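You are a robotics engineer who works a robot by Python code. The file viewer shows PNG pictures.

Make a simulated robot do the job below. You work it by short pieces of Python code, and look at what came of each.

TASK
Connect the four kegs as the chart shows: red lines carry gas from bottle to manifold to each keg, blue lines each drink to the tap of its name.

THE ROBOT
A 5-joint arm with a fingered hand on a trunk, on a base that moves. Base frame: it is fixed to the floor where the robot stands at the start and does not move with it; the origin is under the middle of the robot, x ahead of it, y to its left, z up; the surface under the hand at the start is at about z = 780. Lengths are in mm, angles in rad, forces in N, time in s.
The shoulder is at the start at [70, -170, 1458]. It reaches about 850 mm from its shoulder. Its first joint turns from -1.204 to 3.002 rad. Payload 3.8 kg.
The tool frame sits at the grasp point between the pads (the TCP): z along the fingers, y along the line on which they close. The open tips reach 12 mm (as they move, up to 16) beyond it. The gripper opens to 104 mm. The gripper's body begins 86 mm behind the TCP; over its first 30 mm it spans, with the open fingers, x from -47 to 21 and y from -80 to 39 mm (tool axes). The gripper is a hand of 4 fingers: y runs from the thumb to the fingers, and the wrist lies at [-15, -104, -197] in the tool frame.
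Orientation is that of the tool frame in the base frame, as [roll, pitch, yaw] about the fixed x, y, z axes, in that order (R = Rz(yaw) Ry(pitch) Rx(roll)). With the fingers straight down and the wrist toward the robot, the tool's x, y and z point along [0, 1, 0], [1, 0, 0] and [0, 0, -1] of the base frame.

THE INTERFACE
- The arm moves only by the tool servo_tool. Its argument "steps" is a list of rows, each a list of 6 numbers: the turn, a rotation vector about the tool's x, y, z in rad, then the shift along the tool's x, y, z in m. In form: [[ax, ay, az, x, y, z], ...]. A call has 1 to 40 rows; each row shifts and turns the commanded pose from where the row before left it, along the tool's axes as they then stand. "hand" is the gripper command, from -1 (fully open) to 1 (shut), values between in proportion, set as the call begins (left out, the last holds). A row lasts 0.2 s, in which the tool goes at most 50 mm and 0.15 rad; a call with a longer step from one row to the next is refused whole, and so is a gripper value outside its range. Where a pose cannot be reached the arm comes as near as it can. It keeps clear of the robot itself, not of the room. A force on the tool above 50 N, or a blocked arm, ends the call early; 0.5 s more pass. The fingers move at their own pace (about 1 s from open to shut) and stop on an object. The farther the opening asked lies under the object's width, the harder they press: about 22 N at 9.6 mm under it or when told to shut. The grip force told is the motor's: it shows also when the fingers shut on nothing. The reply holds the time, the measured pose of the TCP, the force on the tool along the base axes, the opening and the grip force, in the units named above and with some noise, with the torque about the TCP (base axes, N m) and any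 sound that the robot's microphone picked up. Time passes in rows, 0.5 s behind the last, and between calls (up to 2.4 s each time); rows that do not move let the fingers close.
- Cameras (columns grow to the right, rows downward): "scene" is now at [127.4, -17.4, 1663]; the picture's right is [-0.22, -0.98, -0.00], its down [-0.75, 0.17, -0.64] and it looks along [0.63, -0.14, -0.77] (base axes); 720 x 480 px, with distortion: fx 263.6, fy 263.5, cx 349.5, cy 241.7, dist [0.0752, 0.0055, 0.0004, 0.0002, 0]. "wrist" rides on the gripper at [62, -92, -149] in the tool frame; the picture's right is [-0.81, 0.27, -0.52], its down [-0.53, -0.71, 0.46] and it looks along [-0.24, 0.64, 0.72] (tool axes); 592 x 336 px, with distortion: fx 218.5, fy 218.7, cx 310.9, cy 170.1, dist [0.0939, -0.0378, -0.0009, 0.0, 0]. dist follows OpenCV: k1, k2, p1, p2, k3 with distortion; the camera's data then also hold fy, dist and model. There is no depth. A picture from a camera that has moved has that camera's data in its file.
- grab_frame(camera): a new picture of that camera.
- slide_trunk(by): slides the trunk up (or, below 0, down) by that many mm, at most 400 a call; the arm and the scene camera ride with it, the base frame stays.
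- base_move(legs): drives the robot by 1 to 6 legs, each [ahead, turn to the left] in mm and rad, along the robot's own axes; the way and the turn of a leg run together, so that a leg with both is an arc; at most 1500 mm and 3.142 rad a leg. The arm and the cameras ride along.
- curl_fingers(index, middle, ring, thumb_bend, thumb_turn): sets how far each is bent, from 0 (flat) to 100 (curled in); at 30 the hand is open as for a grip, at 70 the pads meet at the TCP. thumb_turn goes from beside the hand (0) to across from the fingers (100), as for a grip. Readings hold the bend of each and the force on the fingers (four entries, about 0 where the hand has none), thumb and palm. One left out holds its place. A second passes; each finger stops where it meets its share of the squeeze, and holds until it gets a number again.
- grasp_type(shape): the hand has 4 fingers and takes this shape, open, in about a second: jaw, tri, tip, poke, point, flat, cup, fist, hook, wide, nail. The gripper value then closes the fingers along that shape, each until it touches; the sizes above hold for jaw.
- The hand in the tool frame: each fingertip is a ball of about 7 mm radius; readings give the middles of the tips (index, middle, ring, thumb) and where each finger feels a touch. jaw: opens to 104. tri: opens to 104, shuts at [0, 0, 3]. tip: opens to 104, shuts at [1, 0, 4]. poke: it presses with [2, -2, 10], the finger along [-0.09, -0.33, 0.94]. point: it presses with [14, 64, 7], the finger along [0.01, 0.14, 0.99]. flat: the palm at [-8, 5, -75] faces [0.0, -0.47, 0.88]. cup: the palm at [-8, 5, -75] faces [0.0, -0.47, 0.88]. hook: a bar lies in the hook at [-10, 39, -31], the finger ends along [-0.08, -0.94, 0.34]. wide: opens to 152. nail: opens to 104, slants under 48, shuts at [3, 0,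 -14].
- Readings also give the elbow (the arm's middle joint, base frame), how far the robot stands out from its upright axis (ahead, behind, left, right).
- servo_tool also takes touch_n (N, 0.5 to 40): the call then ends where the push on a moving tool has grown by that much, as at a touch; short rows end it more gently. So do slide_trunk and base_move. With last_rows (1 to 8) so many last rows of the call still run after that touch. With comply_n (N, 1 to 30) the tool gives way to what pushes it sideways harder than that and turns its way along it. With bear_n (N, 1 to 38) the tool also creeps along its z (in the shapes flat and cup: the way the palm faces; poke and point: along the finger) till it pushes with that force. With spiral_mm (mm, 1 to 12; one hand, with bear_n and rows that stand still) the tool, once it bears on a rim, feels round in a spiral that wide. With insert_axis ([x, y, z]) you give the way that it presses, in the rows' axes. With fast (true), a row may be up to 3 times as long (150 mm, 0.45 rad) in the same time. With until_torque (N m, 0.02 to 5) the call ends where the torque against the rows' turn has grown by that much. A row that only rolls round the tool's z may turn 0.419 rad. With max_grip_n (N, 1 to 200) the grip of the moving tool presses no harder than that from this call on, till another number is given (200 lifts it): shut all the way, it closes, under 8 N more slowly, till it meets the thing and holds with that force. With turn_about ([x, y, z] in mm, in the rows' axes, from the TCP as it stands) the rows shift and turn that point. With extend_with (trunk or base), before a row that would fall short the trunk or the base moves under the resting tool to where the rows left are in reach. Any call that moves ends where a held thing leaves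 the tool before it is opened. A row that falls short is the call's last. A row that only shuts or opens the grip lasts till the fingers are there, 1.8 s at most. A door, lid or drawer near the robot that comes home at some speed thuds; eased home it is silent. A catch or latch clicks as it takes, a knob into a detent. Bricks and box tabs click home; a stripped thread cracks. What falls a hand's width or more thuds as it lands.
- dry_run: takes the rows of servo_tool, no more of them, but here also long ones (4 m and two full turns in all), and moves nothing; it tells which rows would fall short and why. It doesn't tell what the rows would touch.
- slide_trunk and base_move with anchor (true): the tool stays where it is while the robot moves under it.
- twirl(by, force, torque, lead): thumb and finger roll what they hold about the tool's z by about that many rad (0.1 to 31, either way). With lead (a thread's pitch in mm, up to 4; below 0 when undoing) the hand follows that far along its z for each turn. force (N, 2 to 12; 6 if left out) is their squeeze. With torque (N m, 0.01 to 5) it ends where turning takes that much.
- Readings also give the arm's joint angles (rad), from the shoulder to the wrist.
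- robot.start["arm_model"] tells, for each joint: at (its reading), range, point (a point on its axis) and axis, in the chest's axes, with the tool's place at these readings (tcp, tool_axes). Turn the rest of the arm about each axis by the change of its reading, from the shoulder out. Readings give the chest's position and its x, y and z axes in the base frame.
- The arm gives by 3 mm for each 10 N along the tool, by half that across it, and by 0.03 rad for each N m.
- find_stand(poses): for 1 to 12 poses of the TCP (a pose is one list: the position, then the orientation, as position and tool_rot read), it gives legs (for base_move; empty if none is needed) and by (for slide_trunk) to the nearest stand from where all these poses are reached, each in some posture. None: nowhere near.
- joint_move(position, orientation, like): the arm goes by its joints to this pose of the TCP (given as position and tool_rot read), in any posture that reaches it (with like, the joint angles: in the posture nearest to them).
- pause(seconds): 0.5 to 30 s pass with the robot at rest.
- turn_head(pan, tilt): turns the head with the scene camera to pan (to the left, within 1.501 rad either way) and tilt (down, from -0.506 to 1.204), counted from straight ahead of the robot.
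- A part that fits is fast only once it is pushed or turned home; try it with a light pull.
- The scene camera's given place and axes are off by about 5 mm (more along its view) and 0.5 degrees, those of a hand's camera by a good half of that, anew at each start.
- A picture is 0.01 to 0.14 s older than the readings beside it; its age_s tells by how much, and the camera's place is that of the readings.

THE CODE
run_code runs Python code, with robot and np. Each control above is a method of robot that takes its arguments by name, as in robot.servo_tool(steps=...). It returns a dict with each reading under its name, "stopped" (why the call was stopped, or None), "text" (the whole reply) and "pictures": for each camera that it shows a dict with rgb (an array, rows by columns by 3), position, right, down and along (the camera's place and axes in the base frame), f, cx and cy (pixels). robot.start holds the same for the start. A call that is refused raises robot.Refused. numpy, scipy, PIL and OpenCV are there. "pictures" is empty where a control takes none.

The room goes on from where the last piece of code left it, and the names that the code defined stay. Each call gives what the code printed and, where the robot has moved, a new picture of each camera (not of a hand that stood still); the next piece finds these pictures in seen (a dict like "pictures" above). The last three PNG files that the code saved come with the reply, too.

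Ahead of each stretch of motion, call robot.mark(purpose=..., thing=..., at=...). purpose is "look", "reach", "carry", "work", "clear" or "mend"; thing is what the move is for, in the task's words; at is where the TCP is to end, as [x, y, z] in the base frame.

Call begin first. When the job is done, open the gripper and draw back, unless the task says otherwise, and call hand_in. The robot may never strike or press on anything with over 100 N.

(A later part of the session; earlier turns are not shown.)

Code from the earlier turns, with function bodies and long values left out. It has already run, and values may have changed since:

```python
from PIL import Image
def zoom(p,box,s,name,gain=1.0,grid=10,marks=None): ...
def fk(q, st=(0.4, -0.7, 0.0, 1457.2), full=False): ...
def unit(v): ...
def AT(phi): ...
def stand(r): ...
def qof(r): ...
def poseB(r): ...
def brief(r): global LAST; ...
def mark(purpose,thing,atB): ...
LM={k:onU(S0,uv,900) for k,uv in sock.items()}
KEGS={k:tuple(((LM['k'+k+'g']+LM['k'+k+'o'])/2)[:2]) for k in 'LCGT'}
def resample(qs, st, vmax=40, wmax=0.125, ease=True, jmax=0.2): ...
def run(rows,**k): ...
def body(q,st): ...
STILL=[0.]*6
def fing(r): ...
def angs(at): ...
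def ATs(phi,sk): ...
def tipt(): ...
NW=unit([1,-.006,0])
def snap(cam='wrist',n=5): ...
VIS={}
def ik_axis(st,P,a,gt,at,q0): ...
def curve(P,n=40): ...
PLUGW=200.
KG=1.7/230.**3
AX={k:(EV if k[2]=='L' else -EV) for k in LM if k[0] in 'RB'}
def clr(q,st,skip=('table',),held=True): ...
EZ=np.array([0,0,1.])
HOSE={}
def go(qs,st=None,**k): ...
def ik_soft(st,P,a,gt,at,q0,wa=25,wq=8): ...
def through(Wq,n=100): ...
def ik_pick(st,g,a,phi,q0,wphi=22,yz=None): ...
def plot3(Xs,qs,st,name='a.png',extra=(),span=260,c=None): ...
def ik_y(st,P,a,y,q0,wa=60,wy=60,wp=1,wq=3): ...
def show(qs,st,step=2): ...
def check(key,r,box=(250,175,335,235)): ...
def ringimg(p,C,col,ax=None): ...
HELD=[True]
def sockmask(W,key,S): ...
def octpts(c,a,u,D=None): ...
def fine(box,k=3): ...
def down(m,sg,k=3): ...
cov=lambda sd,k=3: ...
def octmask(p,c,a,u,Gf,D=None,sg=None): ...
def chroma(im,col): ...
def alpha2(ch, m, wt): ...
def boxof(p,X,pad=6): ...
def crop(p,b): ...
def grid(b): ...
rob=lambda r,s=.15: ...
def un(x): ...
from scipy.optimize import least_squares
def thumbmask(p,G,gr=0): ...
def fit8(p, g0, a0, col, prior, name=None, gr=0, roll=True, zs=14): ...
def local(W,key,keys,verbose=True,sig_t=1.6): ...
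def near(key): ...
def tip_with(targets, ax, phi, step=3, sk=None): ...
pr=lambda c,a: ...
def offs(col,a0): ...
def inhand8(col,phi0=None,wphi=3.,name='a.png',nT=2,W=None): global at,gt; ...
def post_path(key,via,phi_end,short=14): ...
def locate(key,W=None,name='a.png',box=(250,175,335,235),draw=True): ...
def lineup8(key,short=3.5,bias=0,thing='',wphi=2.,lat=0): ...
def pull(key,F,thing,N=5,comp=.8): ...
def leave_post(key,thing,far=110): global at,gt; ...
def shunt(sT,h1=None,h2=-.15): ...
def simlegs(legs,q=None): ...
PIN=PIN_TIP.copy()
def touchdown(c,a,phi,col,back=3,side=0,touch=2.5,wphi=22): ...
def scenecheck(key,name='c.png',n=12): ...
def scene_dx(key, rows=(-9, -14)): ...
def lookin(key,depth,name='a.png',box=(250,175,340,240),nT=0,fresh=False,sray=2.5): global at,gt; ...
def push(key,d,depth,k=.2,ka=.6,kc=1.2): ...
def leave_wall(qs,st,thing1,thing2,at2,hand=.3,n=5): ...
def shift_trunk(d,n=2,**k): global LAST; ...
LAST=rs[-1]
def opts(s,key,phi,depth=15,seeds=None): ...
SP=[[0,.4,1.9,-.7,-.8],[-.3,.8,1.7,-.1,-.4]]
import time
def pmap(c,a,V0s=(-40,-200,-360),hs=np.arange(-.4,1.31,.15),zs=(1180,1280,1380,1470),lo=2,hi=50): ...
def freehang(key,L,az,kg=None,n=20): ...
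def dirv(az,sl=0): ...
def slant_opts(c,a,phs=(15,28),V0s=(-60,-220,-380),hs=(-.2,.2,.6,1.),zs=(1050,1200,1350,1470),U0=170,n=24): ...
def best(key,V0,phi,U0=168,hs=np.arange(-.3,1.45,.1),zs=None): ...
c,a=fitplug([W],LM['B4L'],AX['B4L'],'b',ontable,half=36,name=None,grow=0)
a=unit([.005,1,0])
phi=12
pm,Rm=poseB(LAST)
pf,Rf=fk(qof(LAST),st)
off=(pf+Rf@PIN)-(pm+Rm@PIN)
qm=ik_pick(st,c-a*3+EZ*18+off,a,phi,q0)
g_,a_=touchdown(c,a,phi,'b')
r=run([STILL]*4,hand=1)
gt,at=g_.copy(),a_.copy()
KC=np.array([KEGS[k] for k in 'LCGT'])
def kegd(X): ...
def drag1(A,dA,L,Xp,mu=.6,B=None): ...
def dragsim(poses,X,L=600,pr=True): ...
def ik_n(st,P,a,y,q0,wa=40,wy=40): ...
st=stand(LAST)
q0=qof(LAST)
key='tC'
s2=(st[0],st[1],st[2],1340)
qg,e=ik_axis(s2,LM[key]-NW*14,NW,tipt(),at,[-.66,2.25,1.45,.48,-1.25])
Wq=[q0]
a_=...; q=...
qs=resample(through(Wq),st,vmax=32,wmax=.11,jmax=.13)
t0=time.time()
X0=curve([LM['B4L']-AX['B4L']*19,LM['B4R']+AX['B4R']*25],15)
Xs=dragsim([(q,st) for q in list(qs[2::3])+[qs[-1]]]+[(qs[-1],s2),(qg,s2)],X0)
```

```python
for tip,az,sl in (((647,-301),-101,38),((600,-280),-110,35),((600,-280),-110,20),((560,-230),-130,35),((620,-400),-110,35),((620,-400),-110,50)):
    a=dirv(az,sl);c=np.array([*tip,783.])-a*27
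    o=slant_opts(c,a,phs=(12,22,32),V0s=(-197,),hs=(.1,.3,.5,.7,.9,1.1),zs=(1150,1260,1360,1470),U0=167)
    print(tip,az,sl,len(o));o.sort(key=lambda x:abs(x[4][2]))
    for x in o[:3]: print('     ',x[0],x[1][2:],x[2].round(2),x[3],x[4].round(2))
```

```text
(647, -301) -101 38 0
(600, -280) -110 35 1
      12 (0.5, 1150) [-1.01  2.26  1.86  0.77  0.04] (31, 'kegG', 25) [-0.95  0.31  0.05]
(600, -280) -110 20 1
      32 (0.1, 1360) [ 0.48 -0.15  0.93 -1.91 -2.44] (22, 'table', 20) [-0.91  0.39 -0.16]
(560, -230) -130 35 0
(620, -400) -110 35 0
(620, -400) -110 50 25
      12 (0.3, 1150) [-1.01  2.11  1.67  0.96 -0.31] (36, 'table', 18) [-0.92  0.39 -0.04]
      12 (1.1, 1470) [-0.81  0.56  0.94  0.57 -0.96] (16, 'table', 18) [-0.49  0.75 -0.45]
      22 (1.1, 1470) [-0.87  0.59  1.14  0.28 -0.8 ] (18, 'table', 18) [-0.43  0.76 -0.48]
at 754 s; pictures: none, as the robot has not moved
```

```python
key='kCo';st=stand(LAST)
def cond(q,s,pt=None,ax=None):
    pt=gt if pt is None else pt;ax=at if ax is None else ax
    f=lambda q:(lambda p,R:np.r_[p+R@pt,150*R@ax])(*fk(q,s));J=np.array([(f(q+e)-f(q-e))/.002 for e in np.eye(5)*.001]).T;return np.linalg.svd(J)[1][-1]
for z in (1250,1320,1390):
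    for h in (.45,.55,.65,.75):
        s=(st[0],st[1],h,z);row=[]
        for ph in (14,26):
            for q in opts(s,key,ph,seeds=SP): row.append((ph,q.round(2).tolist(),clr(q,s)[:2],round(np.degrees(np.arctan2(*fk(q,s)[1][[1,0],1]))),round(cond(q,s,PIN,AT(ph)))))
        print(z,h,row)
```

```text
1250 0.45 [(14, [0.1, 0.28, 2.1, -0.84, -1.14], (8, 'kegC'), 73, 72), (26, [0.22, 0.25, 2.11, -1.14, -1.03], (1, 'x2'), 67, 78)]
1250 0.55 [(14, [-0.02, 0.57, 2.15, -0.79, -0.84], (9, 'kegC'), 77, 48), (26, [0.14, 0.46, 2.17, -1.15, -0.79], (1, 'x2'), 67, 65)]
1250 0.65 [(14, [-0.4, 1.39, 1.66, 0.6, -0.25], (-1, 'x3'), 129, 65), (26, [0.0, 0.73, 2.21, -1.13, -0.49], (1, 'x2'), 68, 39), (26, [-0.37, 1.37, 2.13, -0.5, 0.06], (16, 'x2'), 91, 35)]
1250 0.75 [(14, [-0.46, 1.44, 1.37, 1.07, -0.28], (-17, 'x3'), 146, 113)]
1320 0.45 [(14, [0.01, 0.26, 1.94, -0.59, -1.16], (8, 'kegC'), 75, 74), (26, [0.1, 0.24, 1.98, -0.89, -1.03], (2, 'x2'), 69, 79)]
1320 0.55 [(14, [-0.11, 0.52, 1.98, -0.51, -0.89], (11, 'kegC'), 81, 57), (26, [0.01, 0.45, 2.03, -0.87, -0.8], (3, 'x2'), 71, 65)]
1320 0.65 [(14, [-0.37, 1.04, 1.84, 0.06, -0.46], (22, 'kegC'), 106, 27), (26, [-0.16, 0.75, 2.07, -0.77, -0.49], (6, 'x2'), 76, 34)]
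1320 0.75 [(14, [-0.48, 1.26, 1.47, 0.77, -0.39], (-4, 'x3'), 132, 86), (26, [-0.56, 1.42, 1.53, 0.68, -0.18], (-30, 'x3'), 132, 74)]
1390 0.45 [(14, [-0.02, 0.22, 1.73, -0.34, -1.19], (9, 'kegC'), 76, 75), (26, [0.04, 0.22, 1.8, -0.64, -1.05], (3, 'x2'), 71, 80)]
1390 0.55 [(14, [-0.13, 0.43, 1.77, -0.27, -0.99], (12, 'kegC'), 82, 67), (26, [-0.06, 0.4, 1.85, -0.61, -0.85], (5, 'x2'), 74, 70)]
1390 0.65 [(14, [-0.28, 0.7, 1.74, -0.06, -0.74], (17, 'kegC'), 93, 52), (26, [-0.2, 0.64, 1.88, -0.5, -0.61], (9, 'x2'), 80, 50)]
1390 0.75 [(14, [-0.43, 0.98, 1.54, 0.42, -0.55], (17, 'x3'), 114, 62), (26, [-0.48, 1.07, 1.72, 0.09, -0.3], (-2, 'x3'), 105, 32)]
at 754 s; pictures: none, as the robot has not moved
```

```python
st=stand(LAST);q0=qof(LAST);sA=(st[0],st[1],st[2],1370);sB=(st[0],st[1],.55,1370)
qg,e=ik_axis(sB,LM['kCo']+EZ*(14+27),-EZ,gt,at,[-.1,.5,1.8,-.4,-.9]);qh=ik_soft(sB,(700,-196,1085),-EZ,gt,at,qg,wa=60,wq=10);print(qg.round(2),e,qh.round(2))
q=q0;W1=[q0]
for P_,a_,y_ in (((678,-92,812),(-.05,1,.1),(1,.05,0)),((640,-75,850),(-.35,1,.15),(1,.35,0))):
    q=ik_y(st,P_,a_,y_,q,wa=35,wy=35);W1.append(q)
W2=[q]
for P_,a_,y_ in (((590,-40,985),(-.6,.8,-.1),(.8,.6,0)),((570,-10,1010),(-.55,.45,-.7),(.45,.9,.2)),((610,-15,1050),(-.2,.1,-1),(.1,1,.1))):
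    q=ik_y(sA,P_,a_,y_,q,wa=35,wy=25,wq=8);W2.append(q)
W2.append(qh)
qs1=resample(through(W1),st,vmax=30,wmax=.1);qs2=resample(through(W2),sA,vmax=32,wmax=.11,jmax=.13);show(qs1,st,3);show(qs2,sA,3)
qs3=resample(through([qh,ik_soft(sB,(790,-196,1062),-EZ,gt,at,qg,wa=60,wq=10),qg]),sB,vmax=24,wmax=.09)
poses=[(qs1[len(qs1)//2],st),(qs1[-1],st),(qs1[-1],sA)]+[(q,sA) for q in list(qs2[3:-2:3])+[qh]]+[(qh,(sA[0],sA[1],.7,1370)),(qh,sB),(qs3[len(qs3)//2],sB),(qg,sB)]
Xs=dragsim(poses,X0)
plot3(Xs,[qg],sB,extra=[HOSE[k] for k in ('R2','R1','R3')],span=420,c=(700,-280,1000))
```

```text
[-0.12  0.49  1.93 -0.45 -0.93] 3.2287374037841516e-13 [-0.43  0.72  2.41 -0.64 -0.76]
[-0.25  0.51  2.05 -1.29  1.2 ] [686. -94. 784.] [ 0.03  1.   -0.03] [ 1.   -0.02  0.  ] 4 (-8, 'table', 27)
[-0.4   0.64  2.2  -1.08  1.32] [668. -88. 825.] [-0.11  0.99  0.11] [0.99 0.11 0.11] 13 (35, 'table', 26)
[-0.49  0.7   2.29 -0.95  1.28] [640. -75. 850.] [-0.29  0.95  0.14] [0.94 0.27 0.19] 14 (59, 'table', 26)
[-0.49  0.7   2.29 -0.95  1.28] [640. -75. 850.] [-0.29  0.95  0.14] [0.94 0.27 0.19] 14 (59, 'table', 26)
[-0.49  0.7   2.29 -0.95  1.28] [640. -75. 970.] [-0.29  0.95  0.14] [0.94 0.27 0.19] 21 (96, 'kegC', 20)
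[-0.41  0.52  2.37 -1.11  0.96] [617. -57. 980.] [-0.37  0.93  0.03] [0.91 0.36 0.21] 23 (109, 'x2', 15)
[-0.37  0.35  2.42 -1.18  0.57] [591. -41. 985.] [-0.51  0.85 -0.11] [0.81 0.54 0.24] 25 (105, 'self', 0)
[-0.4   0.2   2.43 -1.08  0.19] [569. -26. 983.] [-0.65  0.72 -0.26] [0.64 0.7  0.3 ] 25 (84, 'self', 7)
[-0.45  0.09  2.43 -0.89 -0.19] [563. -12. 995.] [-0.68  0.58 -0.45] [0.42 0.81 0.4 ] 26 (60, 'self', 7)
[-0.47  0.07  2.43 -0.77 -0.52] [ 576.  -10. 1013.] [-0.59  0.44 -0.68] [0.19 0.9  0.4 ] 27 (55, 'self', 7)
[-0.47  0.09  2.43 -0.71 -0.82] [ 593.  -12. 1031.] [-0.42  0.27 -0.87] [-0.01  0.96  0.29] 29 (60, 'self', 7)
[-0.46  0.21  2.43 -0.65 -1.01] [ 618.  -17. 1054.] [-0.19  0.1  -0.98] [-0.18  0.98  0.12] 30 (79, 'self', 29)
[-0.44  0.6   2.41 -0.64 -0.86] [ 662.  -31. 1076.] [-0.05 -0.04 -1.  ] [-0.31  0.95 -0.04] 15 (96, 'x1', 25)
[-0.43  0.72  2.41 -0.64 -0.76] [ 676.  -35. 1085.] [-0.03 -0.07 -1.  ] [-0.33  0.94 -0.06] 14 (84, 'x1', 25)
[668. -88. 825.] [-0.11  0.99  0.11] My -13 Mflat -10 tail [ 670. -707.  818.] az -90 sl 1 hand 59 (52, 'kegC')
[640. -75. 850.] [-0.29  0.95  0.14] My 7 Mflat -2 tail [ 797. -667.  785.] az -76 sl 0 hand 63 (78, 'kegC')
[640. -75. 970.] [-0.29  0.95  0.14] My 13 Mflat -3 tail [ 790. -638.  785.] az -76 sl 2 hand 67 (96, 'kegC')
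[617. -57. 980.] [-0.37  0.93  0.03] My 17 Mflat -5 tail [ 783. -610.  785.] az -75 sl 4 hand 69 (109, 'x2')
[591. -41. 985.] [-0.51  0.85 -0.11] My 20 Mflat -9 tail [ 776. -583.  785.] az -75 sl 7 hand 72 (105, 'self')
[569. -26. 983.] [-0.65  0.72 -0.26] My 21 Mflat -15 tail [ 770. -555.  785.] az -77 sl 9 hand 74 (84, 'self')
[563. -12. 995.] [-0.68  0.58 -0.45] My 21 Mflat -22 tail [ 760. -524.  785.] az -79 sl 15 hand 76 (60, 'self')
[ 576.  -10. 1013.] [-0.59  0.44 -0.68] My 21 Mflat -30 tail [ 754. -499.  785.] az -82 sl 24 hand 79 (55, 'self')
[ 593.  -12. 1031.] [-0.42  0.27 -0.87] My 19 Mflat -38 tail [ 752. -470.  785.] az -83 sl 33 hand 80 (60, 'self')
[ 618.  -17. 1054.] [-0.19  0.1  -0.98] My 12 Mflat -46 tail [ 748. -435.  785.] az -82 sl 44 hand 75 (79, 'self')
[ 662.  -31. 1076.] [-0.05 -0.04 -1.  ] My -1 Mflat -51 tail [ 748. -433.  799.] az -82 sl 49 hand 64 (100, 'x1')
[ 676.  -35. 1085.] [-0.03 -0.07 -1.  ] My 1 Mflat -41 tail [ 754. -350.  785.] az -90 sl 70 hand 71 (90, 'x2')
[ 694. -114. 1085.] [-0.04 -0.06 -1.  ] My 4 Mflat -35 tail [ 754. -350.  785.] az 111 sl 87 hand 75 (62, 'x2')
[ 701. -194. 1085.] [-0.05 -0.06 -1.  ] My 14 Mflat -31 tail [ 754. -351.  785.] az 119 sl 68 hand 78 (53, 'x2')
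[ 773. -196. 1071.] [ 0.   -0.01 -1.  ] My -2 Mflat -32 tail [ 753. -351.  785.] az 82 sl 63 hand 72 (13, 'x2')
[ 821. -196. 1031.] [-0. -0. -1.] My -7 Mflat -27 tail [ 753. -352.  785.] az 67 sl 60 hand 66 (5, 'x2')
at 754 s; pictures: a.png
```

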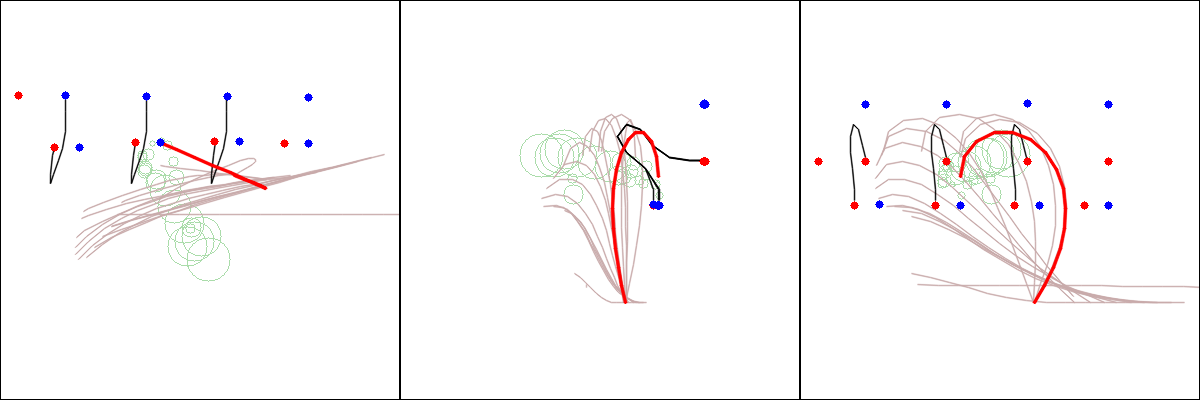

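```python
from scipy.optimize import minimize
def drag1(A,dA,L,Xp,mu=.6,B=None,E=None,dE=None,kg=None,Np=None):
    kg=kg or KG;n=len(Xp)-1;l=L/n;wn=np.full(n,l)
    if E is None: wn[-1]=l/2+PLUGW*.45;wn[-2]+=PLUGW*.55
    w=np.ones(n);w[0]=2
    if E is None: w[-1]=2.5
    kt=2e-5;N=np.zeros(n) if Np is None else Np
    def fg(x,N):
        u=x.reshape(n,3);nu=np.linalg.norm(u,axis=1)[:,None];t=u/nu;X=A+l*np.cumsum(t,0);dT=np.diff(np.vstack([dA,t]),axis=0)
        En=(w*(dT**2).sum(1)).sum()/l/2+(kg*wn*X[:,2]).sum();gt_=w[:,None]*dT/l;gt_[:-1]-=w[1:,None]*dT[1:]/l;G=np.zeros((n,3));G[:,2]=kg*wn
        p=np.maximum(0,785.5-X[:,2]);En+=kt*(p**2).sum()/2;G[:,2]-=kt*p
        D=X[:,:2]-Xp[1:,:2];dn=np.sqrt((D**2).sum(1)+2);En+=(mu*N*dn).sum();G[:,:2]+=(mu*N/dn)[:,None]*D
        d=X[:,None,:2]-KC[None];r=np.linalg.norm(d,axis=-1);j=r.argmin(1);i=np.arange(n);rr=r[i,j];pr_=np.maximum(0,69-rr);pz=np.maximum(0,968-X[:,2]);m=pr_<pz
        En+=kt*(np.minimum(pr_,pz)**2).sum()/2;G[:,:2]-=(kt*pr_*m/rr)[:,None]*d[i,j];G[:,2]-=kt*pz*~m*(pr_>0)
        pw=np.maximum(0,X[:,0]-912);En+=kt*(pw**2).sum()/2;G[:,0]+=kt*pw
        if B is not None:
            d=X[:,None]-B[0][None];r=np.linalg.norm(d,axis=-1);pp=np.maximum(0,B[1]+3-r);pp[0]=0;En+=kt*(pp**2).sum()/2;G-=kt*((pp/r)[...,None]*d).sum(1)
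        if E is not None:
            En+=kt*((X[-1]-E)**2).sum()/2+((t[-1]-dE)**2).sum()/l;G[-1]+=kt*(X[-1]-E);gt_[-1]+=2*(t[-1]-dE)/l
        gt_+=l*np.cumsum(G[::-1],0)[::-1];gu=(gt_-t*(gt_*t).sum(1)[:,None])/nu
        fg.X,fg.N=X,kt*p
        return En*1e3,gu.ravel()*1e3
    x=np.diff(Xp,axis=0);x=(x/np.linalg.norm(x,axis=1)[:,None]).ravel()
    for it in range(2):
        x=minimize(fg,x,args=(N,),jac=True,method='L-BFGS-B',options=dict(maxiter=600,ftol=1e-13,gtol=1e-6,maxcor=25)).x;fg(x,N);N=(N+fg.N)/2 if N.sum()>0 else fg.N
    X=np.vstack([A,fg.X]);drag1.N=N;return X,np.cross(dA,unit(X[1]-X[0]))*2/l*2600
def dragsim(poses,X,L=600,pr=1,mu=.6,kg=None,sub=1):
    out=[];N=np.full(len(X)-1,KG*L/(len(X)-1))*(X[1:,2]<790)
    for i,(q,s) in enumerate(poses):
        p,R=fk(q,s);P,r=body(q,s);keep=[i for i in range(len(r)) if i not in(25,26,27)]
        X,M=drag1(p+R@(gt-at*19),-R@at,L,X,mu=mu,B=(P[keep],r[keep]),kg=kg,Np=N);N=drag1.N;out.append(X);t=unit(X[-1]-X[-2])
        if pr and (i%pr==0 or i==len(poses)-1): print((p+R@gt).round(),(R@at).round(2),'My',round(R[:,1]@M),'Mflat',round(np.cross(R[:,1],R@at)@M),'tail',X[-1].round(),'az',round(np.degrees(np.arctan2(t[1],t[0]))),'sl',round(np.degrees(np.arcsin(-t[2]))),'hand',round((np.linalg.norm(X[2:,None]-P[keep][None],axis=-1)-r[keep]).min()),clr(q,s)[:2])
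    return out
def between(q,s1,s2,n=4): return [(q,tuple(np.array(s1)+(np.array(s2)-np.array(s1))*f)) for f in np.arange(1,n+1)/n]
poses=[(q,st) for q in qs1[1:]]+between(qs1[-1],st,sA)+[(q,sA) for q in qs2[1:]]+between(qh,sA,sB)+[(q,sB) for q in qs3[1:]]
t0=time.time();Xs=dragsim(poses,X0,pr=3);print(time.time()-t0)
plot3(Xs[::3]+[Xs[-1]],[qg],sB,extra=[HOSE[k] for k in ('R2','R1','R3')],span=420,c=(700,-280,1000))
```

```text
[685. -95. 793.] [0.03 1.   0.02] My 3 Mflat 1 tail [ 669. -714.  785.] az -92 sl 0 hand 61 (36, 'kegC')
[654. -81. 838.] [-0.2   0.97  0.13] My 5 Mflat -5 tail [ 670. -694.  785.] az -92 sl 0 hand 63 (65, 'kegC')
[640. -75. 880.] [-0.29  0.95  0.14] My 8 Mflat -7 tail [ 671. -678.  785.] az -92 sl 0 hand 66 (78, 'kegC')
[640. -75. 970.] [-0.29  0.95  0.14] My 14 Mflat -7 tail [ 672. -651.  784.] az -91 sl 1 hand 68 (96, 'kegC')
[617. -57. 980.] [-0.37  0.93  0.03] My 17 Mflat -9 tail [ 673. -625.  784.] az -90 sl 2 hand 70 (109, 'x2')
[591. -41. 985.] [-0.51  0.85 -0.11] My 20 Mflat -12 tail [ 675. -598.  783.] az -90 sl 4 hand 72 (105, 'self')
[569. -26. 983.] [-0.65  0.72 -0.26] My 21 Mflat -17 tail [ 677. -570.  783.] az -91 sl 7 hand 74 (84, 'self')
[563. -12. 995.] [-0.68  0.58 -0.45] My 20 Mflat -24 tail [ 681. -536.  784.] az -92 sl 13 hand 76 (60, 'self')
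[ 576.  -10. 1013.] [-0.59  0.44 -0.68] My 19 Mflat -30 tail [ 686. -506.  784.] az -94 sl 22 hand 78 (55, 'self')
[ 593.  -12. 1031.] [-0.42  0.27 -0.87] My 17 Mflat -36 tail [ 694. -471.  784.] az -95 sl 33 hand 79 (60, 'self')
[ 618.  -17. 1054.] [-0.19  0.1  -0.98] My 9 Mflat -42 tail [ 703. -428.  784.] az -93 sl 47 hand 75 (79, 'self')
[ 662.  -31. 1076.] [-0.05 -0.04 -1.  ] My -4 Mflat -44 tail [ 708. -397.  785.] az -91 sl 59 hand 66 (100, 'x1')
[ 686.  -74. 1085.] [-0.04 -0.07 -1.  ] My -2 Mflat -40 tail [ 709. -386.  784.] az -107 sl 72 hand 69 (67, 'x2')
[ 701. -194. 1085.] [-0.05 -0.06 -1.  ] My 15 Mflat -32 tail [ 710. -388.  783.] az 157 sl 67 hand 78 (53, 'x2')
[ 754. -195. 1078.] [-0.01 -0.02 -1.  ] My -4 Mflat -33 tail [ 710. -390.  783.] az 86 sl 74 hand 70 (20, 'x2')
[ 808. -196. 1048.] [ 0.  0. -1.] My -10 Mflat -27 tail [ 709. -392.  782.] az 56 sl 74 hand 62 (7, 'x2')
[ 821. -196. 1031.] [-0.  0. -1.] My -10 Mflat -26 tail [ 709. -393.  782.] az 60 sl 74 hand 63 (5, 'x2')
2.130779981613159
at 754 s; pictures: a.png
```

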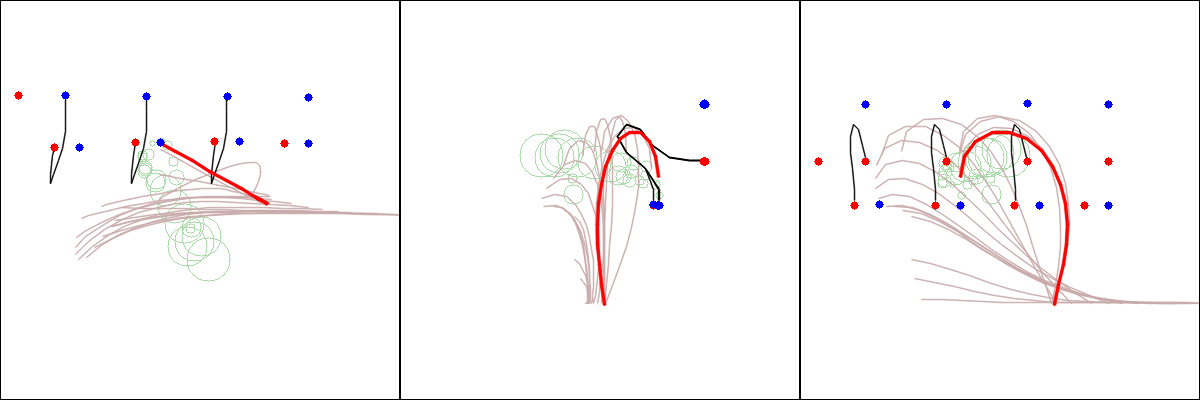

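```python
qh=ik_soft(sB,(700,-196,1070),-EZ,gt,at,qg,wa=60,wq=10)
q=q0;W1=[q0]
for P_,a_,y_ in (((676,-90,812),(0,1,.12),(1,0,0)),((625,-60,845),(0,1,.3),(1,0,0))):
    q=ik_y(st,P_,a_,y_,q,wa=35,wy=35);W1.append(q)
W2=[q]
for P_,a_,y_ in (((540,0,960),(0,1,.3),(1,0,0)),((505,40,950),(-.15,1,0),(1,.15,0)),((550,10,980),(-.3,.7,-.6),(.65,.7,.3)),((615,-20,1025),(-.05,.2,-1),(.1,1,.1))):
    q=ik_y(sA,P_,a_,y_,q,wa=35,wy=15,wq=8);W2.append(q)
W2.append(qh)
qs1=resample(through(W1),st,vmax=30,wmax=.1);qs2=resample(through(W2),sA,vmax=32,wmax=.11,jmax=.13);show(qs1,st,3);show(qs2,sA,3)
qs3=resample(through([qh,ik_soft(sB,(790,-196,1058),-EZ,gt,at,qg,wa=60,wq=10),qg]),sB,vmax=24,wmax=.09)
poses=[(q,st) for q in qs1[1:]]+between(qs1[-1],st,sA)+[(q,sA) for q in qs2[1:]]+between(qh,sA,sB)+[(q,sB) for q in qs3[1:]]
Xs=dragsim(poses,X0,pr=3)
plot3(Xs[::3]+[Xs[-1]],[qg],sB,extra=[HOSE[k] for k in ('R2','R1','R3')],span=420,c=(700,-280,1000))
for mu,kg in ((1.,1.4e-7),(.4,1.4e-7),(.8,2.5e-7)): dragsim(poses,X0,pr=999,mu=mu,kg=kg)
```

```text
[-0.25  0.51  2.05 -1.29  1.2 ] [686. -94. 784.] [ 0.03  1.   -0.03] [ 1.   -0.02  0.  ] 4 (-8, 'table', 27)
[-0.37  0.58  2.2  -1.15  1.4 ] [663. -83. 820.] [0.01 0.99 0.16] [ 1.   -0.01  0.05] 12 (31, 'table', 26)
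[-0.42  0.53  2.31 -1.13  1.45] [625. -60. 845.] [0.01 0.96 0.29] [ 1.   -0.    0.01] 13 (56, 'table', 26)
[-0.42  0.53  2.31 -1.13  1.45] [625. -60. 845.] [0.01 0.96 0.29] [ 1.   -0.    0.01] 13 (56, 'table', 26)
[-0.42  0.53  2.31 -1.13  1.45] [625. -60. 965.] [0.01 0.96 0.29] [ 1.   -0.    0.01] 19 (108, 'kegL', 18)
[-0.39  0.21  2.36 -1.2   1.21] [561. -16. 961.] [0.01 0.94 0.34] [ 0.99  0.03 -0.1 ] 18 (88, 'self', 0)
[-0.21 -0.02  2.3  -1.53  0.93] [519.  27. 950.] [-0.06  0.98  0.21] [ 0.95  0.12 -0.27] 19 (35, 'self', 5)
[-0.14 -0.09  2.25 -1.62  0.63] [502.  38. 946.] [-0.3   0.95  0.11] [ 0.9   0.33 -0.27] 20 (18, 'self', 5)
[-0.25 -0.1   2.26 -1.34  0.35] [507.  34. 936.] [-0.51  0.86  0.06] [ 0.85  0.53 -0.04] 21 (13, 'self', 5)
[-0.38 -0.11  2.28 -1.02  0.09] [518.  27. 938.] [-0.63  0.77 -0.06] [0.74 0.64 0.22] 22 (10, 'self', 4)
[-0.48 -0.11  2.29 -0.72 -0.16] [531.  17. 953.] [-0.66  0.7  -0.25] [0.57 0.71 0.42] 22 (6, 'self', 4)
[-0.54 -0.12  2.3  -0.5  -0.43] [548.  10. 978.] [-0.61  0.63 -0.48] [0.36 0.77 0.53] 23 (5, 'self', 4)
[-0.54 -0.06  2.29 -0.4  -0.69] [570.   3. 995.] [-0.49  0.51 -0.71] [0.14 0.86 0.5 ] 22 (22, 'self', 4)
[-0.54  0.05  2.29 -0.34 -0.9 ] [ 591.   -8. 1010.] [-0.32  0.34 -0.89] [-0.06  0.93  0.37] 20 (52, 'self', 7)
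[-0.54  0.22  2.28 -0.3  -1.05] [ 615.  -20. 1025.] [-0.11  0.16 -0.98] [-0.24  0.96  0.17] 13 (77, 'self', 29)
[-0.49  0.6   2.33 -0.45 -0.9 ] [ 660.  -30. 1057.] [-0.01 -0.02 -1.  ] [-0.36  0.93 -0.02] 4 (106, 'x1', 25)
[-0.46  0.72  2.35 -0.53 -0.78] [ 676.  -35. 1070.] [-0.02 -0.06 -1.  ] [-0.36  0.93 -0.06] 11 (91, 'x1', 25)
[690. -98. 792.] [0.03 1.   0.  ] My 3 Mflat -1 tail [ 668. -717.  785.] az -92 sl 0 hand 61 (31, 'kegC')
[644. -71. 832.] [0.01 0.97 0.22] My 1 Mflat 3 tail [ 672. -685.  785.] az -90 sl 0 hand 59 (79, 'kegC')
[625. -60. 875.] [0.01 0.96 0.29] My 4 Mflat 3 tail [ 674. -664.  785.] az -86 sl 0 hand 61 (95, 'kegL')
[625. -60. 965.] [0.01 0.96 0.29] My 11 Mflat 2 tail [ 673. -638.  784.] az -84 sl 0 hand 64 (108, 'kegL')
[561. -16. 961.] [0.01 0.94 0.34] My 8 Mflat 5 tail [ 665. -586.  784.] az -76 sl 0 hand 62 (88, 'self')
[519.  27. 950.] [-0.06  0.98  0.21] My 10 Mflat 6 tail [ 654. -542.  784.] az -73 sl 0 hand 62 (35, 'self')
[502.  38. 946.] [-0.3   0.95  0.11] My 14 Mflat 3 tail [ 649. -529.  784.] az -75 sl 0 hand 65 (18, 'self')
[507.  34. 936.] [-0.51  0.86  0.06] My 16 Mflat -3 tail [ 647. -532.  785.] az -79 sl 0 hand 68 (13, 'self')
[518.  27. 938.] [-0.63  0.77 -0.06] My 16 Mflat -10 tail [ 643. -533.  784.] az -85 sl 0 hand 71 (10, 'self')
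[531.  17. 953.] [-0.66  0.7  -0.25] My 17 Mflat -18 tail [ 641. -532.  784.] az -91 sl 2 hand 73 (6, 'self')
[548.  10. 978.] [-0.61  0.63 -0.48] My 16 Mflat -26 tail [ 642. -528.  783.] az -94 sl 11 hand 76 (5, 'self')
[570.   3. 995.] [-0.49  0.51 -0.71] My 13 Mflat -33 tail [ 645. -513.  784.] az -96 sl 21 hand 77 (22, 'self')
[ 591.   -8. 1010.] [-0.32  0.34 -0.89] My 8 Mflat -38 tail [ 649. -494.  784.] az -96 sl 31 hand 77 (52, 'self')
[ 615.  -20. 1025.] [-0.11  0.16 -0.98] My -3 Mflat -42 tail [ 652. -471.  784.] az -92 sl 42 hand 70 (77, 'self')
[ 660.  -30. 1057.] [-0.01 -0.02 -1.  ] My -16 Mflat -41 tail [ 655. -425.  785.] az -92 sl 54 hand 58 (108, 'x1')
[ 686.  -74. 1070.] [-0.03 -0.06 -1.  ] My -12 Mflat -37 tail [ 657. -408.  784.] az -105 sl 69 hand 62 (72, 'x2')
[ 701. -194. 1070.] [-0.04 -0.05 -1.  ] My 0 Mflat -33 tail [ 657. -409.  783.] az 137 sl 74 hand 72 (57, 'x2')
[ 752. -194. 1071.] [ 0.   -0.01 -1.  ] My -13 Mflat -30 tail [ 656. -411.  783.] az 52 sl 83 hand 59 (22, 'x2')
[ 807. -196. 1046.] [ 0.  0. -1.] My -14 Mflat -26 tail [ 655. -413.  783.] az 50 sl 86 hand 58 (8, 'x2')
[ 821. -196. 1031.] [ 0.  0. -1.] My -13 Mflat -24 tail [ 654. -414.  782.] az 53 sl 87 hand 58 (5, 'x2')
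[690. -98. 792.] [0.03 1.   0.  ] My 3 Mflat -1 tail [ 668. -717.  785.] az -92 sl 0 hand 61 (31, 'kegC')
[ 821. -196. 1031.] [ 0.  0. -1.] My -13 Mflat -24 tail [ 651. -417.  783.] az 52 sl 88 hand 58 (5, 'x2')
[690. -98. 792.] [0.03 1.   0.  ] My 3 Mflat -1 tail [ 668. -717.  785.] az -92 sl 0 hand 61 (31, 'kegC')
[ 821. -196. 1031.] [ 0.  0. -1.] My -13 Mflat -25 tail [ 658. -414.  782.] az 53 sl 87 hand 59 (5, 'x2')
[690. -98. 792.] [0.03 1.   0.  ] My 4 Mflat -1 tail [ 668. -717.  784.] az -92 sl 0 hand 62 (31, 'kegC')
[ 821. -196. 1031.] [ 0.  0. -1.] My 19 Mflat -40 tail [ 647. -456.  781.] az -166 sl 20 hand 79 (5, 'x2')
at 754 s; pictures: a.png
```

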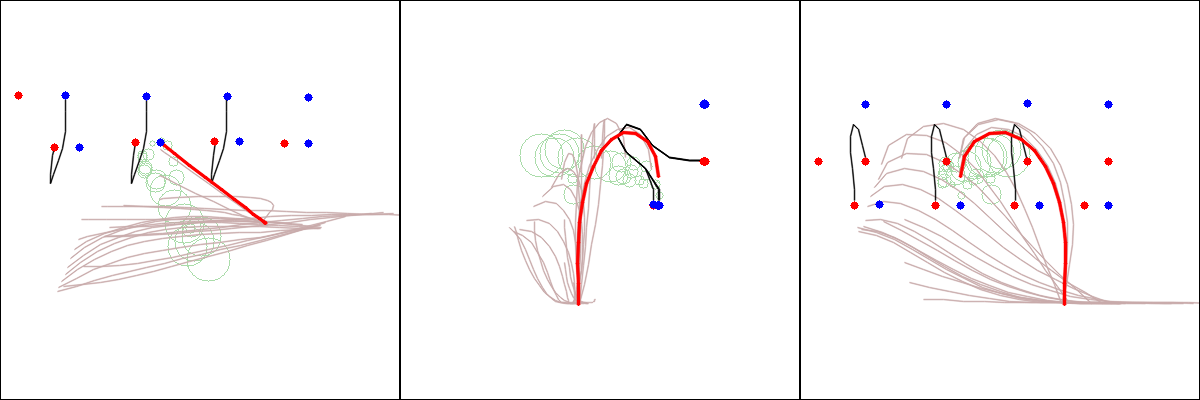

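```python
qh=ik_soft(sB,(690,-196,1058),-EZ,gt,at,qg,wa=60,wq=10)
q=q0;W1=[q0]
for P_,a_,y_ in (((676,-90,812),(0,1,.12),(1,0,0)),((620,-62,845),(0,1,.3),(1,0,0))):
    q=ik_y(st,P_,a_,y_,q,wa=35,wy=35);W1.append(q)
W2=[q]
for P_,a_,y_ in (((560,-30,945),(-.1,1,.15),(1,.1,0)),((565,-30,950),(-.4,.75,-.45),(.7,.65,.3)),((615,-40,1005),(-.1,.25,-1),(.1,1,.1))):
    q=ik_y(sA,P_,a_,y_,q,wa=35,wy=15,wq=8);q[1]=max(q[1],.12);W2.append(q)
W2.append(qh)
qs1=resample(through(W1),st,vmax=30,wmax=.1);qs2=resample(through(W2),sA,vmax=32,wmax=.11,jmax=.13);show(qs2,sA,3);print(len(qs1),len(qs2))
qs3=resample(through([qh,ik_soft(sB,(790,-196,1052),-EZ,gt,at,qg,wa=60,wq=10),qg]),sB,vmax=24,wmax=.09)
poses=[(q,st) for q in qs1[1:]]+between(qs1[-1],st,sA)+[(q,sA) for q in qs2[1:]]+between(qh,sA,sB)+[(q,sB) for q in qs3[1:]]
Xs=dragsim(poses,X0,pr=4)
for mu,kg in ((1.,1.0e-7),(.8,2e-7)): dragsim(poses,X0,pr=999,mu=mu,kg=kg)
```

```text
[-0.44  0.53  2.32 -1.13  1.45] [620. -62. 965.] [0.01 0.96 0.29] [1.   0.   0.01] 19 (112, 'kegL', 18)
[-0.38  0.25  2.34 -1.27  1.14] [566. -35. 945.] [-0.04  0.97  0.22] [ 0.99  0.07 -0.09] 19 (93, 'self', 0)
[-0.34  0.19  2.34 -1.29  0.77] [559. -25. 948.] [-0.3   0.95  0.08] [0.95 0.31 0.01] 21 (85, 'self', 0)
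[-0.32  0.17  2.35 -1.29  0.43] [562. -26. 951.] [-0.52  0.85 -0.11] [0.84 0.54 0.09] 23 (82, 'self', 0)
[-0.32  0.16  2.35 -1.26  0.11] [569. -34. 949.] [-0.67  0.67 -0.31] [0.67 0.73 0.13] 25 (82, 'self', 0)
[-0.37  0.18  2.34 -1.09 -0.17] [583. -37. 952.] [-0.71  0.49 -0.51] [0.45 0.87 0.19] 27 (84, 'self', 0)
[-0.44  0.21  2.33 -0.87 -0.42] [597. -36. 963.] [-0.63  0.33 -0.7 ] [0.22 0.95 0.24] 28 (88, 'self', 0)
[-0.51  0.26  2.32 -0.62 -0.65] [606. -36. 983.] [-0.47  0.22 -0.86] [-0.01  0.97  0.24] 28 (84, 'self', 29)
[-0.56  0.4   2.32 -0.44 -0.8 ] [ 621.  -40. 1010.] [-0.26  0.1  -0.96] [-0.23  0.96  0.15] 29 (98, 'self', 29)
[-0.51  0.68  2.33 -0.45 -0.8 ] [ 662.  -38. 1052.] [-0.05 -0.04 -1.  ] [-0.38  0.92 -0.03] 15 (108, 'x2', 22)
[-0.5   0.72  2.33 -0.46 -0.8 ] [ 666.  -38. 1057.] [-0.02 -0.06 -1.  ] [-0.39  0.92 -0.06] 11 (102, 'x2', 22)
7 29
[690. -98. 793.] [0.03 1.   0.  ] My 3 Mflat -1 tail [ 668. -716.  785.] az -92 sl 0 hand 61 (31, 'kegC')
[626. -65. 841.] [0.01 0.96 0.27] My 1 Mflat 3 tail [ 673. -675.  785.] az -88 sl 0 hand 59 (96, 'kegL')
[620. -62. 935.] [0.01 0.96 0.29] My 9 Mflat 2 tail [ 675. -650.  785.] az -84 sl 0 hand 63 (102, 'kegL')
[566. -35. 945.] [-0.04  0.97  0.22] My 11 Mflat 4 tail [ 671. -613.  784.] az -77 sl 0 hand 63 (93, 'self')
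[559. -24. 950.] [-0.38  0.92  0.02] My 17 Mflat -5 tail [ 666. -599.  784.] az -83 sl 1 hand 69 (83, 'self')
[566. -32. 950.] [-0.63  0.74 -0.25] My 22 Mflat -12 tail [ 665. -590.  784.] az -92 sl 2 hand 74 (81, 'self')
[583. -37. 952.] [-0.71  0.49 -0.51] My 24 Mflat -21 tail [ 669. -570.  783.] az -99 sl 7 hand 77 (84, 'self')
[600. -36. 969.] [-0.59  0.29 -0.75] My 20 Mflat -31 tail [ 680. -538.  784.] az -101 sl 18 hand 79 (88, 'self')
[ 611.  -38. 1000.] [-0.33  0.15 -0.93] My 10 Mflat -39 tail [ 691. -503.  784.] az -97 sl 32 hand 78 (86, 'self')
[ 662.  -38. 1052.] [-0.05 -0.04 -1.  ] My -8 Mflat -43 tail [ 704. -432.  784.] az -90 sl 53 hand 64 (108, 'x2')
[ 689. -154. 1057.] [-0.03 -0.05 -1.  ] My 4 Mflat -32 tail [ 704. -425.  783.] az -165 sl 77 hand 74 (64, 'x2')
[ 744. -195. 1062.] [-0.   -0.02 -1.  ] My -5 Mflat -31 tail [ 705. -427.  783.] az 81 sl 81 hand 69 (29, 'x2')
[ 816. -196. 1036.] [ 0.  0. -1.] My -8 Mflat -27 tail [ 704. -430.  782.] az 63 sl 84 hand 64 (6, 'x2')
[ 821. -196. 1031.] [ 0.  0. -1.] My -8 Mflat -26 tail [ 703. -430.  782.] az 63 sl 84 hand 64 (5, 'x2')
[690. -98. 793.] [0.03 1.   0.  ] My 3 Mflat -1 tail [ 668. -716.  785.] az -92 sl 0 hand 61 (31, 'kegC')
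[ 821. -196. 1031.] [ 0.  0. -1.] My -7 Mflat -25 tail [ 724. -400.  783.] az 65 sl 76 hand 65 (5, 'x2')
[690. -98. 793.] [0.03 1.   0.  ] My 4 Mflat -1 tail [ 668. -716.  784.] az -92 sl 0 hand 62 (31, 'kegC')
[ 821. -196. 1031.] [ 0.  0. -1.] My 4 Mflat -32 tail [ 678. -460.  781.] az 173 sl 60 hand 73 (5, 'x2')
at 754 s; pictures: none, as the robot has not moved
```

```python
W2=[W1[-1],np.array([-.42,.25,2.34,-1.17,1.05]),np.array([-.5,.16,2.33,-.88,.3]),np.array([-.58,.17,2.32,-.55,-.3]),np.array([-.58,.36,2.31,-.36,-.75]),qh]
qs2=resample(through(W2),sA,vmax=32,wmax=.11,jmax=.13)
poses=[(q,st) for q in qs1[1:]]+between(qs1[-1],st,sA)+[(q,sA) for q in qs2[1:]]+between(qh,sA,sB)+[(q,sB) for q in qs3[1:]]
Xs=dragsim(poses,X0,pr=4);assert min(clr(q,sA)[0] for q in qs2)>35
mark('carry','blue CIDER line plug to the CIDER keg OUT post',LM['kCo']+EZ*45)
r=go(qs1);fing(r)
brief(robot.slide_trunk(by=float(1370-stand(LAST)[3])));fing(LAST)
if LAST['finger forces'][0]>12:
    qs2[0]=qof(LAST);r=go(qs2);fing(r);inhand8('b',14,6)
    S=snap('scene',4);Image.fromarray(zoom(S,(300,180,700,440),3,None,1.5,50)).save('b.png')
```

```text
[690. -98. 793.] [0.03 1.   0.  ] My 3 Mflat -1 tail [ 668. -716.  785.] az -92 sl 0 hand 61 (31, 'kegC')
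[626. -65. 841.] [0.01 0.96 0.27] My 1 Mflat 3 tail [ 673. -675.  785.] az -88 sl 0 hand 59 (96, 'kegL')
[620. -62. 935.] [0.01 0.96 0.29] My 9 Mflat 2 tail [ 675. -650.  785.] az -84 sl 0 hand 63 (102, 'kegL')
[567. -35. 948.] [-0.1   0.96  0.25] My 11 Mflat 2 tail [ 670. -612.  784.] az -79 sl 0 hand 64 (96, 'self')
[547. -29. 940.] [-0.44  0.9   0.06] My 14 Mflat -7 tail [ 668. -603.  784.] az -82 sl 0 hand 69 (81, 'self')
[550. -30. 943.] [-0.65  0.73 -0.2 ] My 17 Mflat -17 tail [ 666. -590.  784.] az -89 sl 2 hand 73 (71, 'self')
[560. -34. 957.] [-0.67  0.54 -0.5 ] My 17 Mflat -26 tail [ 668. -570.  783.] az -94 sl 8 hand 76 (60, 'self')
[586. -31. 988.] [-0.51  0.37 -0.78] My 14 Mflat -34 tail [ 676. -533.  784.] az -97 sl 22 hand 77 (68, 'self')
[ 618.  -37. 1017.] [-0.25  0.14 -0.96] My 4 Mflat -41 tail [ 687. -489.  784.] az -96 sl 38 hand 74 (100, 'self')
[ 666.  -38. 1057.] [-0.02 -0.06 -1.  ] My -12 Mflat -42 tail [ 696. -424.  785.] az -89 sl 55 hand 62 (102, 'x2')
[ 691. -194. 1057.] [-0.04 -0.05 -1.  ] My 8 Mflat -31 tail [ 697. -426.  783.] az 163 sl 70 hand 75 (70, 'x2')
[ 765. -195. 1060.] [ 0.   -0.01 -1.  ] My -8 Mflat -30 tail [ 696. -428.  783.] az 56 sl 82 hand 65 (21, 'x2')
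[ 821. -196. 1031.] [ 0.  0. -1.] My -9 Mflat -26 tail [ 695. -431.  782.] az 62 sl 85 hand 63 (5, 'x2')
t=755.2 stop=None P=[622.7 -69.1 851.3] F=[-0.3  0.5 -0.5] T=[0.01 0.01 0.  ] w=8.2 gf=22.0 q=[-0.436  0.531  2.325 -1.131  1.454] st=[ 166.119 -196.442    0.853 1250.3  ]
    ['touch: [[1.5, 5.6, 4.1], -, -, [-0.5, -8.9, 3.0]]', "joints allow a turn about the tool's z of: [0.175, -0.175]"]
   tips [[1.1, 10.3, 3.8], [-9.0, -2.4, -59.1], [-25.1, -3.8, -66.0], [0.5, -14.0, 3.0]] forces [20.7, 0.1, 0.0, 0.0, 20.6, 0.0] bend [67.0, 100.0, 100.0, 65.0, 100.0]
t=757.1 stop=None P=[620.9 -68.3 970.5] F=[ 0.9 -0.5 -0.1] T=[ 0.    0.   -0.02] w=8.2 gf=22.3 q=[-0.436  0.531  2.328 -1.136  1.454] st=[ 167.776 -199.154    0.853 1370.3  ]
    ['touch: [[0.7, 5.7, 4.1], -, -, [0.3, -9.0, 3.3]]']
   tips [[1.1, 10.3, 3.8], [-9.0, -2.4, -59.1], [-25.1, -3.8, -66.0], [0.5, -14.0, 3.0]] forces [20.7, 0.0, 0.1, 0.0, 20.7, 0.0] bend [67.0, 100.0, 100.0, 65.0, 100.0]
t=763.5 stop=None P=[ 662.   -40.6 1062.2] F=[ 0.1 -0.4 -0.9] T=[0.02 0.   0.  ] w=8.1 gf=22.6 q=[-0.503  0.719  2.325 -0.45  -0.803] st=[ 165.912 -197.98     0.853 1372.9  ]
    ['touch: [[1.2, 5.9, 4.5], -, -, [-0.1, -8.9, 3.2]]', "joints allow a turn about the tool's z of: [0.0, 0.0]"]
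   tips [[1.1, 10.3, 3.8], [-9.0, -2.4, -59.1], [-25.1, -3.8, -66.0], [-1.7, -13.9, 2.5]] forces [22.1, 0.0, 0.0, 0.0, 21.8, 0.0] bend [67.0, 100.0, 100.0, 65.0, 100.0]
   in hand [ 1.3 -1.3  6.1] phi 9.4 skew 0.9 offset 2.6 ym -1.3 cost 22.2 tip px [274.4 198.1] 21.7 [1.1, 10.3, 3.8] [-0.4, -14.1, 3.3]
at 765 s; pictures: scene, wrist, a.png, b.png
```

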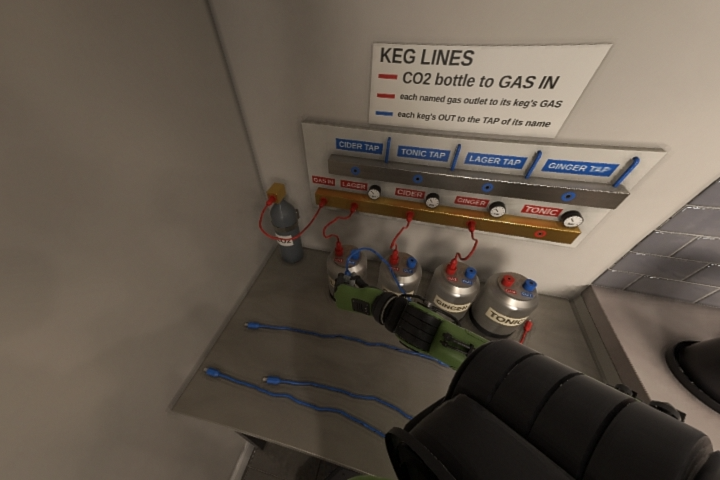

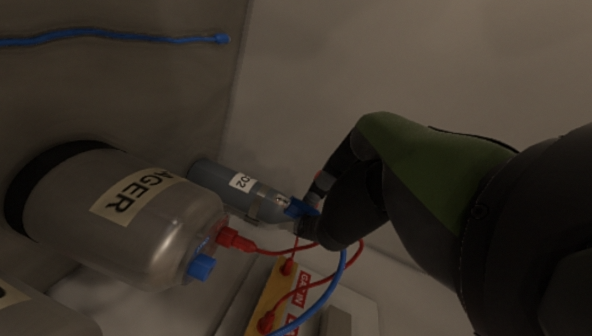

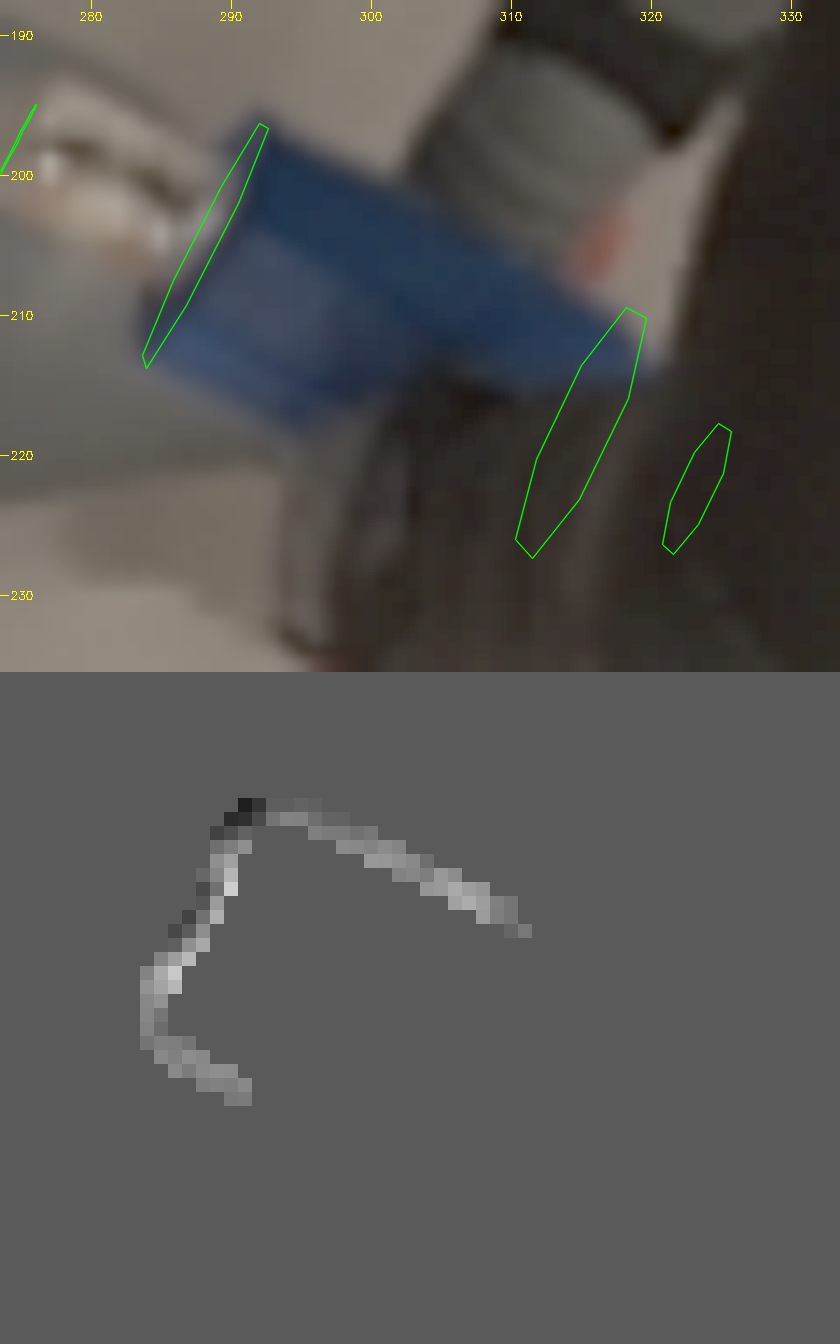

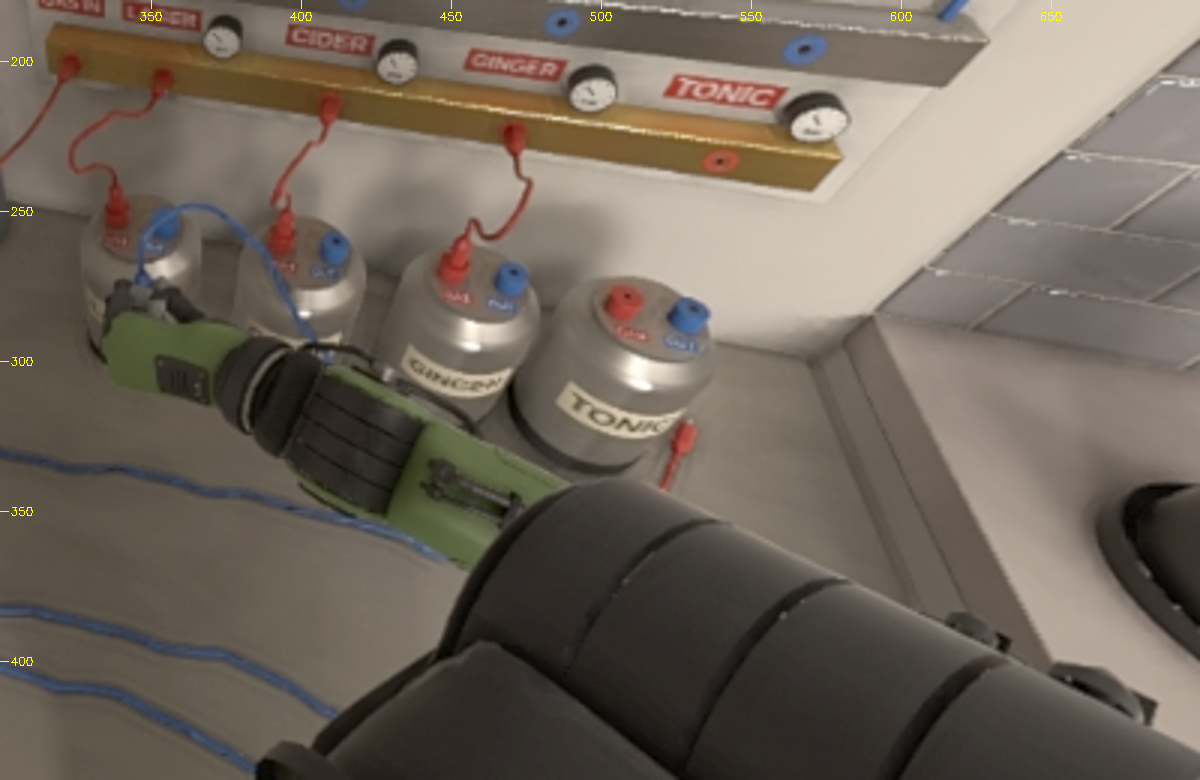

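```python
gt,at=np.array([1.5,-1.3,6.3]),ATs(12,.5)
brief(robot.base_move(legs=[[0,float(.55-stand(LAST)[2])]]));fing(LAST)
st=stand(LAST);key='kCo';q0=qof(LAST)
qg,e=ik_axis(st,LM[key]+EZ*(14+27),-EZ,gt,at,[-.12,.49,1.93,-.45,-.93])
qs=resample(through([q0,ik_soft(st,(790,-197,1050),-EZ,gt,at,qg*.7+q0*.3,wa=60,wq=10),qg]),st,vmax=22,wmax=.09);print(qg.round(2),e,[clr(q,st)[:2] for q in qs])
r=go(qs);fing(r);inhand8('b',12,4,name='b.png');locate(key)
```

```text
t=766.5 stop=None P=[ 686.4 -195.9 1063.6] F=[ 0.3  0.2 -0.2] T=[0.03 0.02 0.  ] w=8.1 gf=22.5 q=[-0.503  0.719  2.328 -0.456 -0.801] st=[ 166.569 -197.594    0.55  1372.1  ]
    ['touch: [[0.8, 5.7, 4.0], -, -, [0.8, -9.5, 2.9]]']
   tips [[1.1, 10.3, 3.8], [-9.0, -2.4, -59.1], [-25.1, -3.8, -66.0], [-0.4, -14.1, 3.3]] forces [20.9, 0.0, 0.0, 0.1, 20.6, 0.0] bend [67.0, 100.0, 100.0, 65.0, 100.0]
[-0.13  0.49  1.91 -0.38 -0.96] 2.664910067752248e-13 [(70, 'x2'), (60, 'x2'), (45, 'x2'), (33, 'x2'), (25, 'x2'), (19, 'x2'), (13, 'x2'), (9, 'x2'), (7, 'x2')]
t=768.9 stop=None P=[ 815.8 -193.2 1034.6] F=[-1.9 -0.8  0.3] T=[-0.01 -0.01  0.05] w=8.1 gf=22.0 q=[-0.134  0.487  1.902 -0.368 -0.962] st=[ 166.543 -197.396    0.55  1372.1  ]
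    ['touch: [[0.9, 5.4, 3.8], -, -, [1.1, -9.4, 3.2]]', "joints allow a turn about the tool's z of: [0.0, 0.0]"]
   tips [[1.1, 10.3, 3.8], [-9.0, -2.4, -59.1], [-25.1, -3.8, -66.0], [1.8, -14.1, 3.6]] forces [20.7, 0.0, 0.0, 0.0, 21.4, 0.0] bend [67.0, 100.0, 100.0, 64.0, 100.0]
   in hand [ 2.3 -1.4  6.6] phi 10.0 skew 8.0 offset 2.8 ym -1.5 cost 10.4 tip px [274.8 195. ] 20.8 [1.1, 10.3, 3.8] [1.8, -14.1, 3.6]
post [-0.883 -2.001  0.105  0.003 -0.    -0.    -0.063 -0.369] 5.2
   tip-sock [ 1.6  5.  13.4] along 3.4 across -4.1 axis [-0.015  0.136 -0.991] ray [ 0.92  0.37 -0.09] local [-0.9 -2.   0.3]
at 770 s; pictures: scene, wrist, b.png, a.png
```

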